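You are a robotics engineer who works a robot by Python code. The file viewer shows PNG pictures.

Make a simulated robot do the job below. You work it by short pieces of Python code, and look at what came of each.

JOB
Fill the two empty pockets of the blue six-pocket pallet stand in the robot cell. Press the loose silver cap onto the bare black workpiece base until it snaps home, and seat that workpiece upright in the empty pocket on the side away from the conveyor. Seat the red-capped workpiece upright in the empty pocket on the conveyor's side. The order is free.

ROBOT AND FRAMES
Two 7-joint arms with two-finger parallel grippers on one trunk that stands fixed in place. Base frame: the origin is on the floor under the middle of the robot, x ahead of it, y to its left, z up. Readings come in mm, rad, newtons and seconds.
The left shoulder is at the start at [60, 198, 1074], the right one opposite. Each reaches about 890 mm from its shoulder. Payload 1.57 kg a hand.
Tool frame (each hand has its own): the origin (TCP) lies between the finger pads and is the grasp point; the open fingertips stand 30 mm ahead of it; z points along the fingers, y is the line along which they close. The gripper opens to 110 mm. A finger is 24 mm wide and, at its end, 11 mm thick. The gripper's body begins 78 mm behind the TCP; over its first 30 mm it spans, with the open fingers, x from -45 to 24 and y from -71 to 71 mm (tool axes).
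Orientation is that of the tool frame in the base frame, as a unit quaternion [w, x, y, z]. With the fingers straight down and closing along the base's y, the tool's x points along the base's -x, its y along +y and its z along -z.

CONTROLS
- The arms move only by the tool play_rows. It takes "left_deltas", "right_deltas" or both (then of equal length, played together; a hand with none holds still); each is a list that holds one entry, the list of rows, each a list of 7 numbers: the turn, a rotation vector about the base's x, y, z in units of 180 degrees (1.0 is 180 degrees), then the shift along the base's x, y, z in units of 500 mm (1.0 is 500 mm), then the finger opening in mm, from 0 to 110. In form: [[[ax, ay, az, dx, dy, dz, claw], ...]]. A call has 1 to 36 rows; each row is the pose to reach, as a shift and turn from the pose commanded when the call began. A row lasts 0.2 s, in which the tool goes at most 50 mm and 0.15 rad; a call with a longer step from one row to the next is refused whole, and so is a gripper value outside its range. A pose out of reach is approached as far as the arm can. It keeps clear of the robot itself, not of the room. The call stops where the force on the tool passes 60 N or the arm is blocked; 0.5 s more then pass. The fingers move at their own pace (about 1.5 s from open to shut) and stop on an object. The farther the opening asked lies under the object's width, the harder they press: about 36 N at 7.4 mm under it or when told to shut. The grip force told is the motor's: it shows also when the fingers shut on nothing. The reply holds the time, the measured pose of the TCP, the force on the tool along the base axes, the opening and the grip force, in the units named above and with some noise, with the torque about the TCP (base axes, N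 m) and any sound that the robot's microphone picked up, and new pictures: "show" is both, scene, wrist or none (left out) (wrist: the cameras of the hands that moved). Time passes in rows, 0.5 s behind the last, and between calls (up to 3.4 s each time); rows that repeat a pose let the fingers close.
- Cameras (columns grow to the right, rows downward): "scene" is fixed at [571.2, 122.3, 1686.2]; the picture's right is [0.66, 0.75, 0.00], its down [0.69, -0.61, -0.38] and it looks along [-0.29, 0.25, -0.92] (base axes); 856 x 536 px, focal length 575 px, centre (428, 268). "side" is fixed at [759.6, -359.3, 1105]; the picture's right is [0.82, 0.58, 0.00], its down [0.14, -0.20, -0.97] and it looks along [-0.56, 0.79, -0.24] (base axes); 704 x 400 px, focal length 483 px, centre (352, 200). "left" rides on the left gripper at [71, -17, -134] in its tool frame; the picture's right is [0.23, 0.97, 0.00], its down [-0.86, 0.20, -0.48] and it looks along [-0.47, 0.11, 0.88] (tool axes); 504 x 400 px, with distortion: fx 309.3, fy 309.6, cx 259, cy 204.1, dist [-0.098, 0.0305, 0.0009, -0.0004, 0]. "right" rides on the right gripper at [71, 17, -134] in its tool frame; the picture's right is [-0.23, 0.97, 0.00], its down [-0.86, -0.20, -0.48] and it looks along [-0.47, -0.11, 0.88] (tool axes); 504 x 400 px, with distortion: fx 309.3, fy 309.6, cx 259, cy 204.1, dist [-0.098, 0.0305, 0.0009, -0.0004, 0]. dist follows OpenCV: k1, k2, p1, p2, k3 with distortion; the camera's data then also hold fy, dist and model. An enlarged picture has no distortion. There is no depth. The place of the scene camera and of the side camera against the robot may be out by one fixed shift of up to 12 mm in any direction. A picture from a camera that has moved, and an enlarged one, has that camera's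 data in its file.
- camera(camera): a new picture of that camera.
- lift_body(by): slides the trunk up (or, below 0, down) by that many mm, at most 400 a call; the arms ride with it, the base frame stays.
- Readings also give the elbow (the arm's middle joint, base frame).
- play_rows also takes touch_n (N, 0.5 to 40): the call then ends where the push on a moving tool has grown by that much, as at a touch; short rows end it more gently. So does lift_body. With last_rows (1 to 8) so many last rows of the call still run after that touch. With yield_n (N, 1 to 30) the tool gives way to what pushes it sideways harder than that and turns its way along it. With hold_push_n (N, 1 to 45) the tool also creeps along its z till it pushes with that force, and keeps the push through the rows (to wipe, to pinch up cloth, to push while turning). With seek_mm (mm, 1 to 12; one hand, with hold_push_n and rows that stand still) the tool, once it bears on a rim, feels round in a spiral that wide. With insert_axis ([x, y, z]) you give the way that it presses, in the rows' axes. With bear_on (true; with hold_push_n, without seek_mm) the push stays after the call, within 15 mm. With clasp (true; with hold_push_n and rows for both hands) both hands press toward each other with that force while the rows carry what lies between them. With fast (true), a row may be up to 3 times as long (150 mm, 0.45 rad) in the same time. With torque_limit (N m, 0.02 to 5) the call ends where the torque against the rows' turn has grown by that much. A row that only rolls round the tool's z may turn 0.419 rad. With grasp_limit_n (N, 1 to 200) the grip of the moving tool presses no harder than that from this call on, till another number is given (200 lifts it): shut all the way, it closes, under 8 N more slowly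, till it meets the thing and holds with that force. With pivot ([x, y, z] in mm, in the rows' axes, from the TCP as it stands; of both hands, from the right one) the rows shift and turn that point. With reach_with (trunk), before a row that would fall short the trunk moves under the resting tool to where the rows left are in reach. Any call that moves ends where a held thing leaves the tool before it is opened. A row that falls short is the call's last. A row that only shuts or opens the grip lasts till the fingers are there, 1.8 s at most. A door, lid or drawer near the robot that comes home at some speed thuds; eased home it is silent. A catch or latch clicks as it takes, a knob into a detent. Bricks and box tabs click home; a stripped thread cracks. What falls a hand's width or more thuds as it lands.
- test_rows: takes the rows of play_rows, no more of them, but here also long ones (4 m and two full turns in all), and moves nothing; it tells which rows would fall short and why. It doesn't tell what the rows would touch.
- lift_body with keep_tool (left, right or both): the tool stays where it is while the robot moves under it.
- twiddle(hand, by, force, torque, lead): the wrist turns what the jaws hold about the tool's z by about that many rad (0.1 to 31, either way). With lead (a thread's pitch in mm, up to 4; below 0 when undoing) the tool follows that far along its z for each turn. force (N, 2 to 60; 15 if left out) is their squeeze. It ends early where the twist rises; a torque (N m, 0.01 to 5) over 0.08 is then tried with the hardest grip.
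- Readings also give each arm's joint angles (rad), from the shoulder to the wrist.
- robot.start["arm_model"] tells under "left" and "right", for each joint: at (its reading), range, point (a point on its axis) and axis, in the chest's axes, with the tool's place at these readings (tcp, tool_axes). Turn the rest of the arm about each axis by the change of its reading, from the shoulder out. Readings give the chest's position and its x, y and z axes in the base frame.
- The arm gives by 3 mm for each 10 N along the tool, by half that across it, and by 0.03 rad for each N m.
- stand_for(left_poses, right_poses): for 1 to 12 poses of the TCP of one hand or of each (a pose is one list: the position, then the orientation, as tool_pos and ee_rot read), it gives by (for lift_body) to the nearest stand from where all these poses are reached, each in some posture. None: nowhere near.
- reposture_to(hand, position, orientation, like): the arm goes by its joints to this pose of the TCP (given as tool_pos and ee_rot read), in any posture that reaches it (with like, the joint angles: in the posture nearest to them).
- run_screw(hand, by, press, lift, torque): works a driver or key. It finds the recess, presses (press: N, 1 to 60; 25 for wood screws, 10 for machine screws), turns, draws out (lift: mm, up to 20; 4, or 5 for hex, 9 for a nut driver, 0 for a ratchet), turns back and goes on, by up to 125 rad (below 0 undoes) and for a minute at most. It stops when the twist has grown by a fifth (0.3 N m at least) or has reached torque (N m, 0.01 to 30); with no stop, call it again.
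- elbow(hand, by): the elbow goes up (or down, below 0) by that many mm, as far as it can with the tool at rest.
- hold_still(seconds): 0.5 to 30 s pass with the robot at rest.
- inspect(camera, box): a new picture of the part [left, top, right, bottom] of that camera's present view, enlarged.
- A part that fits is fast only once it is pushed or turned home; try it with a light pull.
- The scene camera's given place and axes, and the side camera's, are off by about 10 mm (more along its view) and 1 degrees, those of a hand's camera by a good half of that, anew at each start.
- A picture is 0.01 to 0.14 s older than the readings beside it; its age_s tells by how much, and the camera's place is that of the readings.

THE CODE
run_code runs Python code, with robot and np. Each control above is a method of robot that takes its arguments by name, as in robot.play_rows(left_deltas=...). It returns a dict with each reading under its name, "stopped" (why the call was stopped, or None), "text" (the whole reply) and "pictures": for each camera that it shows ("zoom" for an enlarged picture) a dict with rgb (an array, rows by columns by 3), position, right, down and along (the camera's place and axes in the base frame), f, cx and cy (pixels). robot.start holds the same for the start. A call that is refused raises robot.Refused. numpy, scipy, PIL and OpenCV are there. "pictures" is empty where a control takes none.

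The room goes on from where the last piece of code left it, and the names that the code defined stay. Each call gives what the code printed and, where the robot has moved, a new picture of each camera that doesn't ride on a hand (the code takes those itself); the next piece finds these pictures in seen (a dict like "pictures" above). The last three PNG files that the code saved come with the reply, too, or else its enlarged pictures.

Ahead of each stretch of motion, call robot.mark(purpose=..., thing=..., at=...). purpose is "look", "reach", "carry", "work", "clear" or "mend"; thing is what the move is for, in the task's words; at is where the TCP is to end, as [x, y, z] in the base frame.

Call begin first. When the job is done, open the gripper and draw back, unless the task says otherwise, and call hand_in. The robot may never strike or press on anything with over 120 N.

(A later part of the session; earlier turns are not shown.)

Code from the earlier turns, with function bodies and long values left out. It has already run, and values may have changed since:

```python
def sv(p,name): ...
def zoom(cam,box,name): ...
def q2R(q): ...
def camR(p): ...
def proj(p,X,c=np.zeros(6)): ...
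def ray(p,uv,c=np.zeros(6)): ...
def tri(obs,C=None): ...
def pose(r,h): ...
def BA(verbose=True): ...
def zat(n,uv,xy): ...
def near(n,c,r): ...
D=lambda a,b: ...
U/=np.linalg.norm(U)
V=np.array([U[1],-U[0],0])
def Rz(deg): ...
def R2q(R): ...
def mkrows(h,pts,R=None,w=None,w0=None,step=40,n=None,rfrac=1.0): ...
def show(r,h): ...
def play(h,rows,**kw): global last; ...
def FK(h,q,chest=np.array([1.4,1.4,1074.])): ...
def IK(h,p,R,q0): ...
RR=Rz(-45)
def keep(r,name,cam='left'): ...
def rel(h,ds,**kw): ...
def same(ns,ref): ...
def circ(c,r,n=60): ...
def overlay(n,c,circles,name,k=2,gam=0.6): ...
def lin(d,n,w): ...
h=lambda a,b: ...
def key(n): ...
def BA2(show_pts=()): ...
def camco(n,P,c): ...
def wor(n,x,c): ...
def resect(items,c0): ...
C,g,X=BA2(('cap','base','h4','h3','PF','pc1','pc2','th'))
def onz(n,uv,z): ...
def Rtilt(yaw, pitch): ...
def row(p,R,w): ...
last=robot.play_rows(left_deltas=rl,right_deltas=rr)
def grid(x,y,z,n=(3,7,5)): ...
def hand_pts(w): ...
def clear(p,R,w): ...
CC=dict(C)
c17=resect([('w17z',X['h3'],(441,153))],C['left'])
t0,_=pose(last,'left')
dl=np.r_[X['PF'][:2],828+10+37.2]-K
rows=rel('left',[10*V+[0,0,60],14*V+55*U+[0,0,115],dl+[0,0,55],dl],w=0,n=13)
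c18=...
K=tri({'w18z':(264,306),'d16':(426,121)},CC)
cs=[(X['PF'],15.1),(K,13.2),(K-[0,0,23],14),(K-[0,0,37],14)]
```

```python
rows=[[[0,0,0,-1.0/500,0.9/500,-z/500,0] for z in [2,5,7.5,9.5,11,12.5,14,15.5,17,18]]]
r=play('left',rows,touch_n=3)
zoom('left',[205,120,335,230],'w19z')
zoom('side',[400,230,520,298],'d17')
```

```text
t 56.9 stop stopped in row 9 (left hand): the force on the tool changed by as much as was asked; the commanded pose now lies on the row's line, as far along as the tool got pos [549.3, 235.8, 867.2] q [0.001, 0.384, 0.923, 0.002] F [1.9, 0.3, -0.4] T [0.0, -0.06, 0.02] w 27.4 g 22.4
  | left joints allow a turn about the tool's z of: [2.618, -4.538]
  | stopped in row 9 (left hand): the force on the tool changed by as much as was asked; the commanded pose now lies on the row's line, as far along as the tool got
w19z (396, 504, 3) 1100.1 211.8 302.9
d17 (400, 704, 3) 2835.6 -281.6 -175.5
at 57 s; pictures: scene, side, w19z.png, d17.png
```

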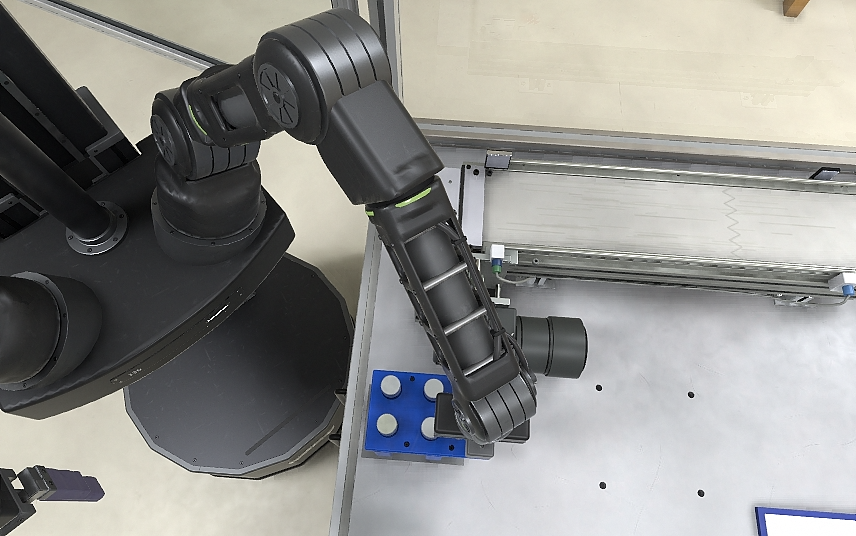

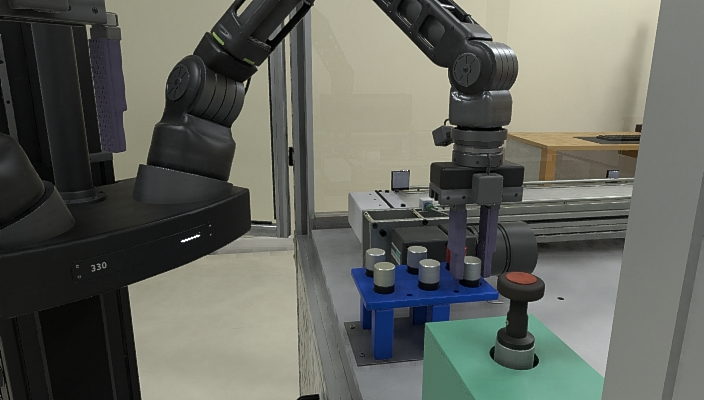

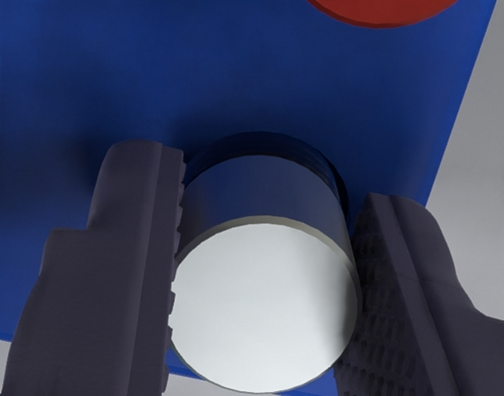

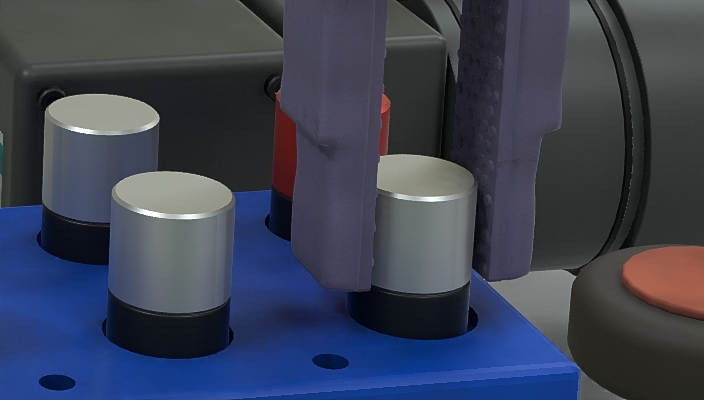

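```python
zt=zat('d17',(414.5,175),X['PF']);print(zt,X['D'][2]);assert abs(zt[2]-X['D'][2])<1.2
t0,_=pose(last,'left');end=[490.,345.,1020.]
robot.mark(purpose='clear',thing='silver-capped workpiece',at=end)
rows=[[[0,0,0,0,0,0,44]]+mkrows('left',[t0+[0,0,90],t0+[0,0,140],end],w=44)[0]]
r=play('left',rows)
zoom('scene',[355,362,505,468],'f1')
zoom('side',[340,228,510,320],'f2')
```

```text
[548.44720331 234.81829373 862.24028257] 861.1074682549225
t 59.8 stop None pos [490.1, 344.1, 1020.2] q [0.001, 0.384, 0.923, 0.001] F [-0.3, -0.3, 0.9] T [0.02, -0.01, 0.0] w 44.3 g 0.1
  | left joints allow a turn about the tool's z of: [2.094, -4.014]
f1 (536, 856, 3) 2908.8 417.9 -475.3
f2 (400, 704, 3) 2001.6 49.7 -106.4
at 60 s; pictures: scene, side, f1.png, f2.png
```

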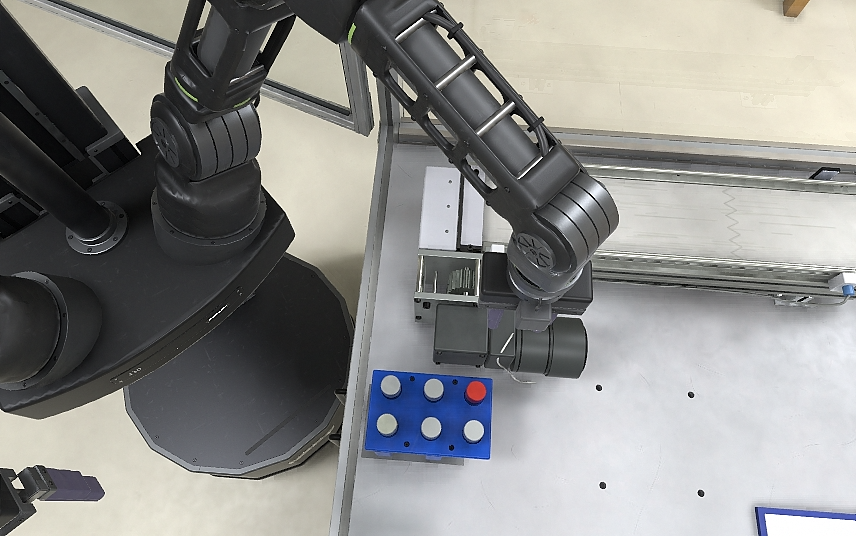

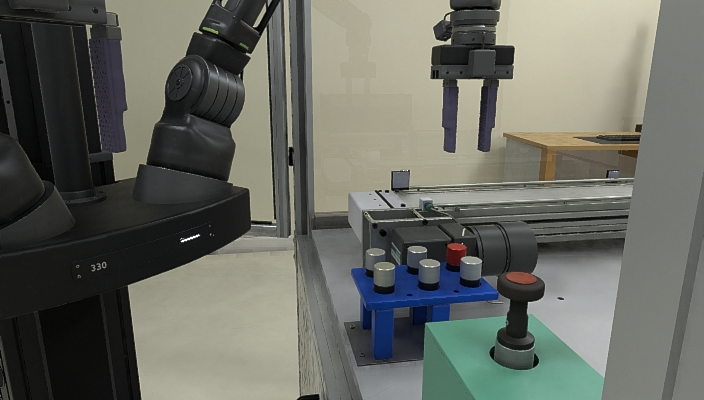

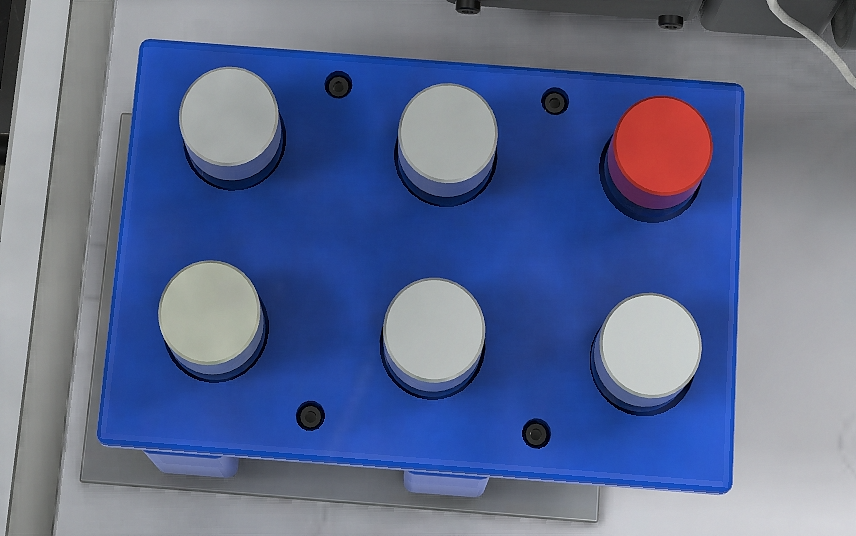

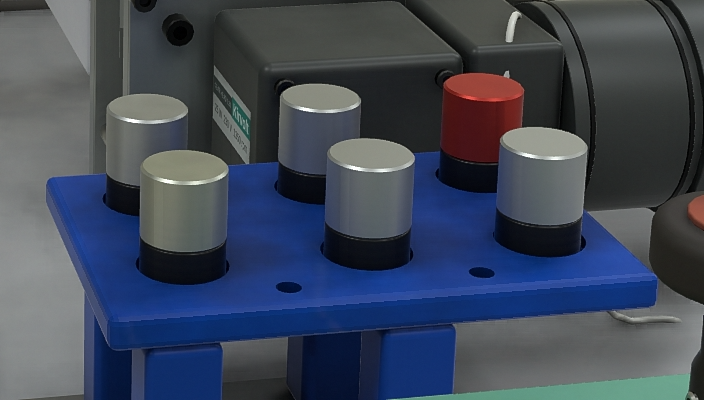

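```python
for k,a,b in [('red',(662.5,146),(483.5,86)),('new silver',(651,345.5),(544,142.5)),('D',(434.5,330),(370.5,156)),('B',(448,133.5),(320,98.5))]:
    print(k,tri({'f1':a,'f2':b},C).round(1))
print(X['PE'].round(1),X['PF'].round(1))
```

```text
red [511.4 274.5 862. ]
new silver [549.4 235.4 861.7]
D [507.5 193.  861. ]
B [469.4 231.  861.2]
[511.9 273.6 828. ] [550.1 235.4 828. ]
at 60 s; pictures: none, as the robot has not moved
```

Request:
hand_in()

```text
Handed in.
```

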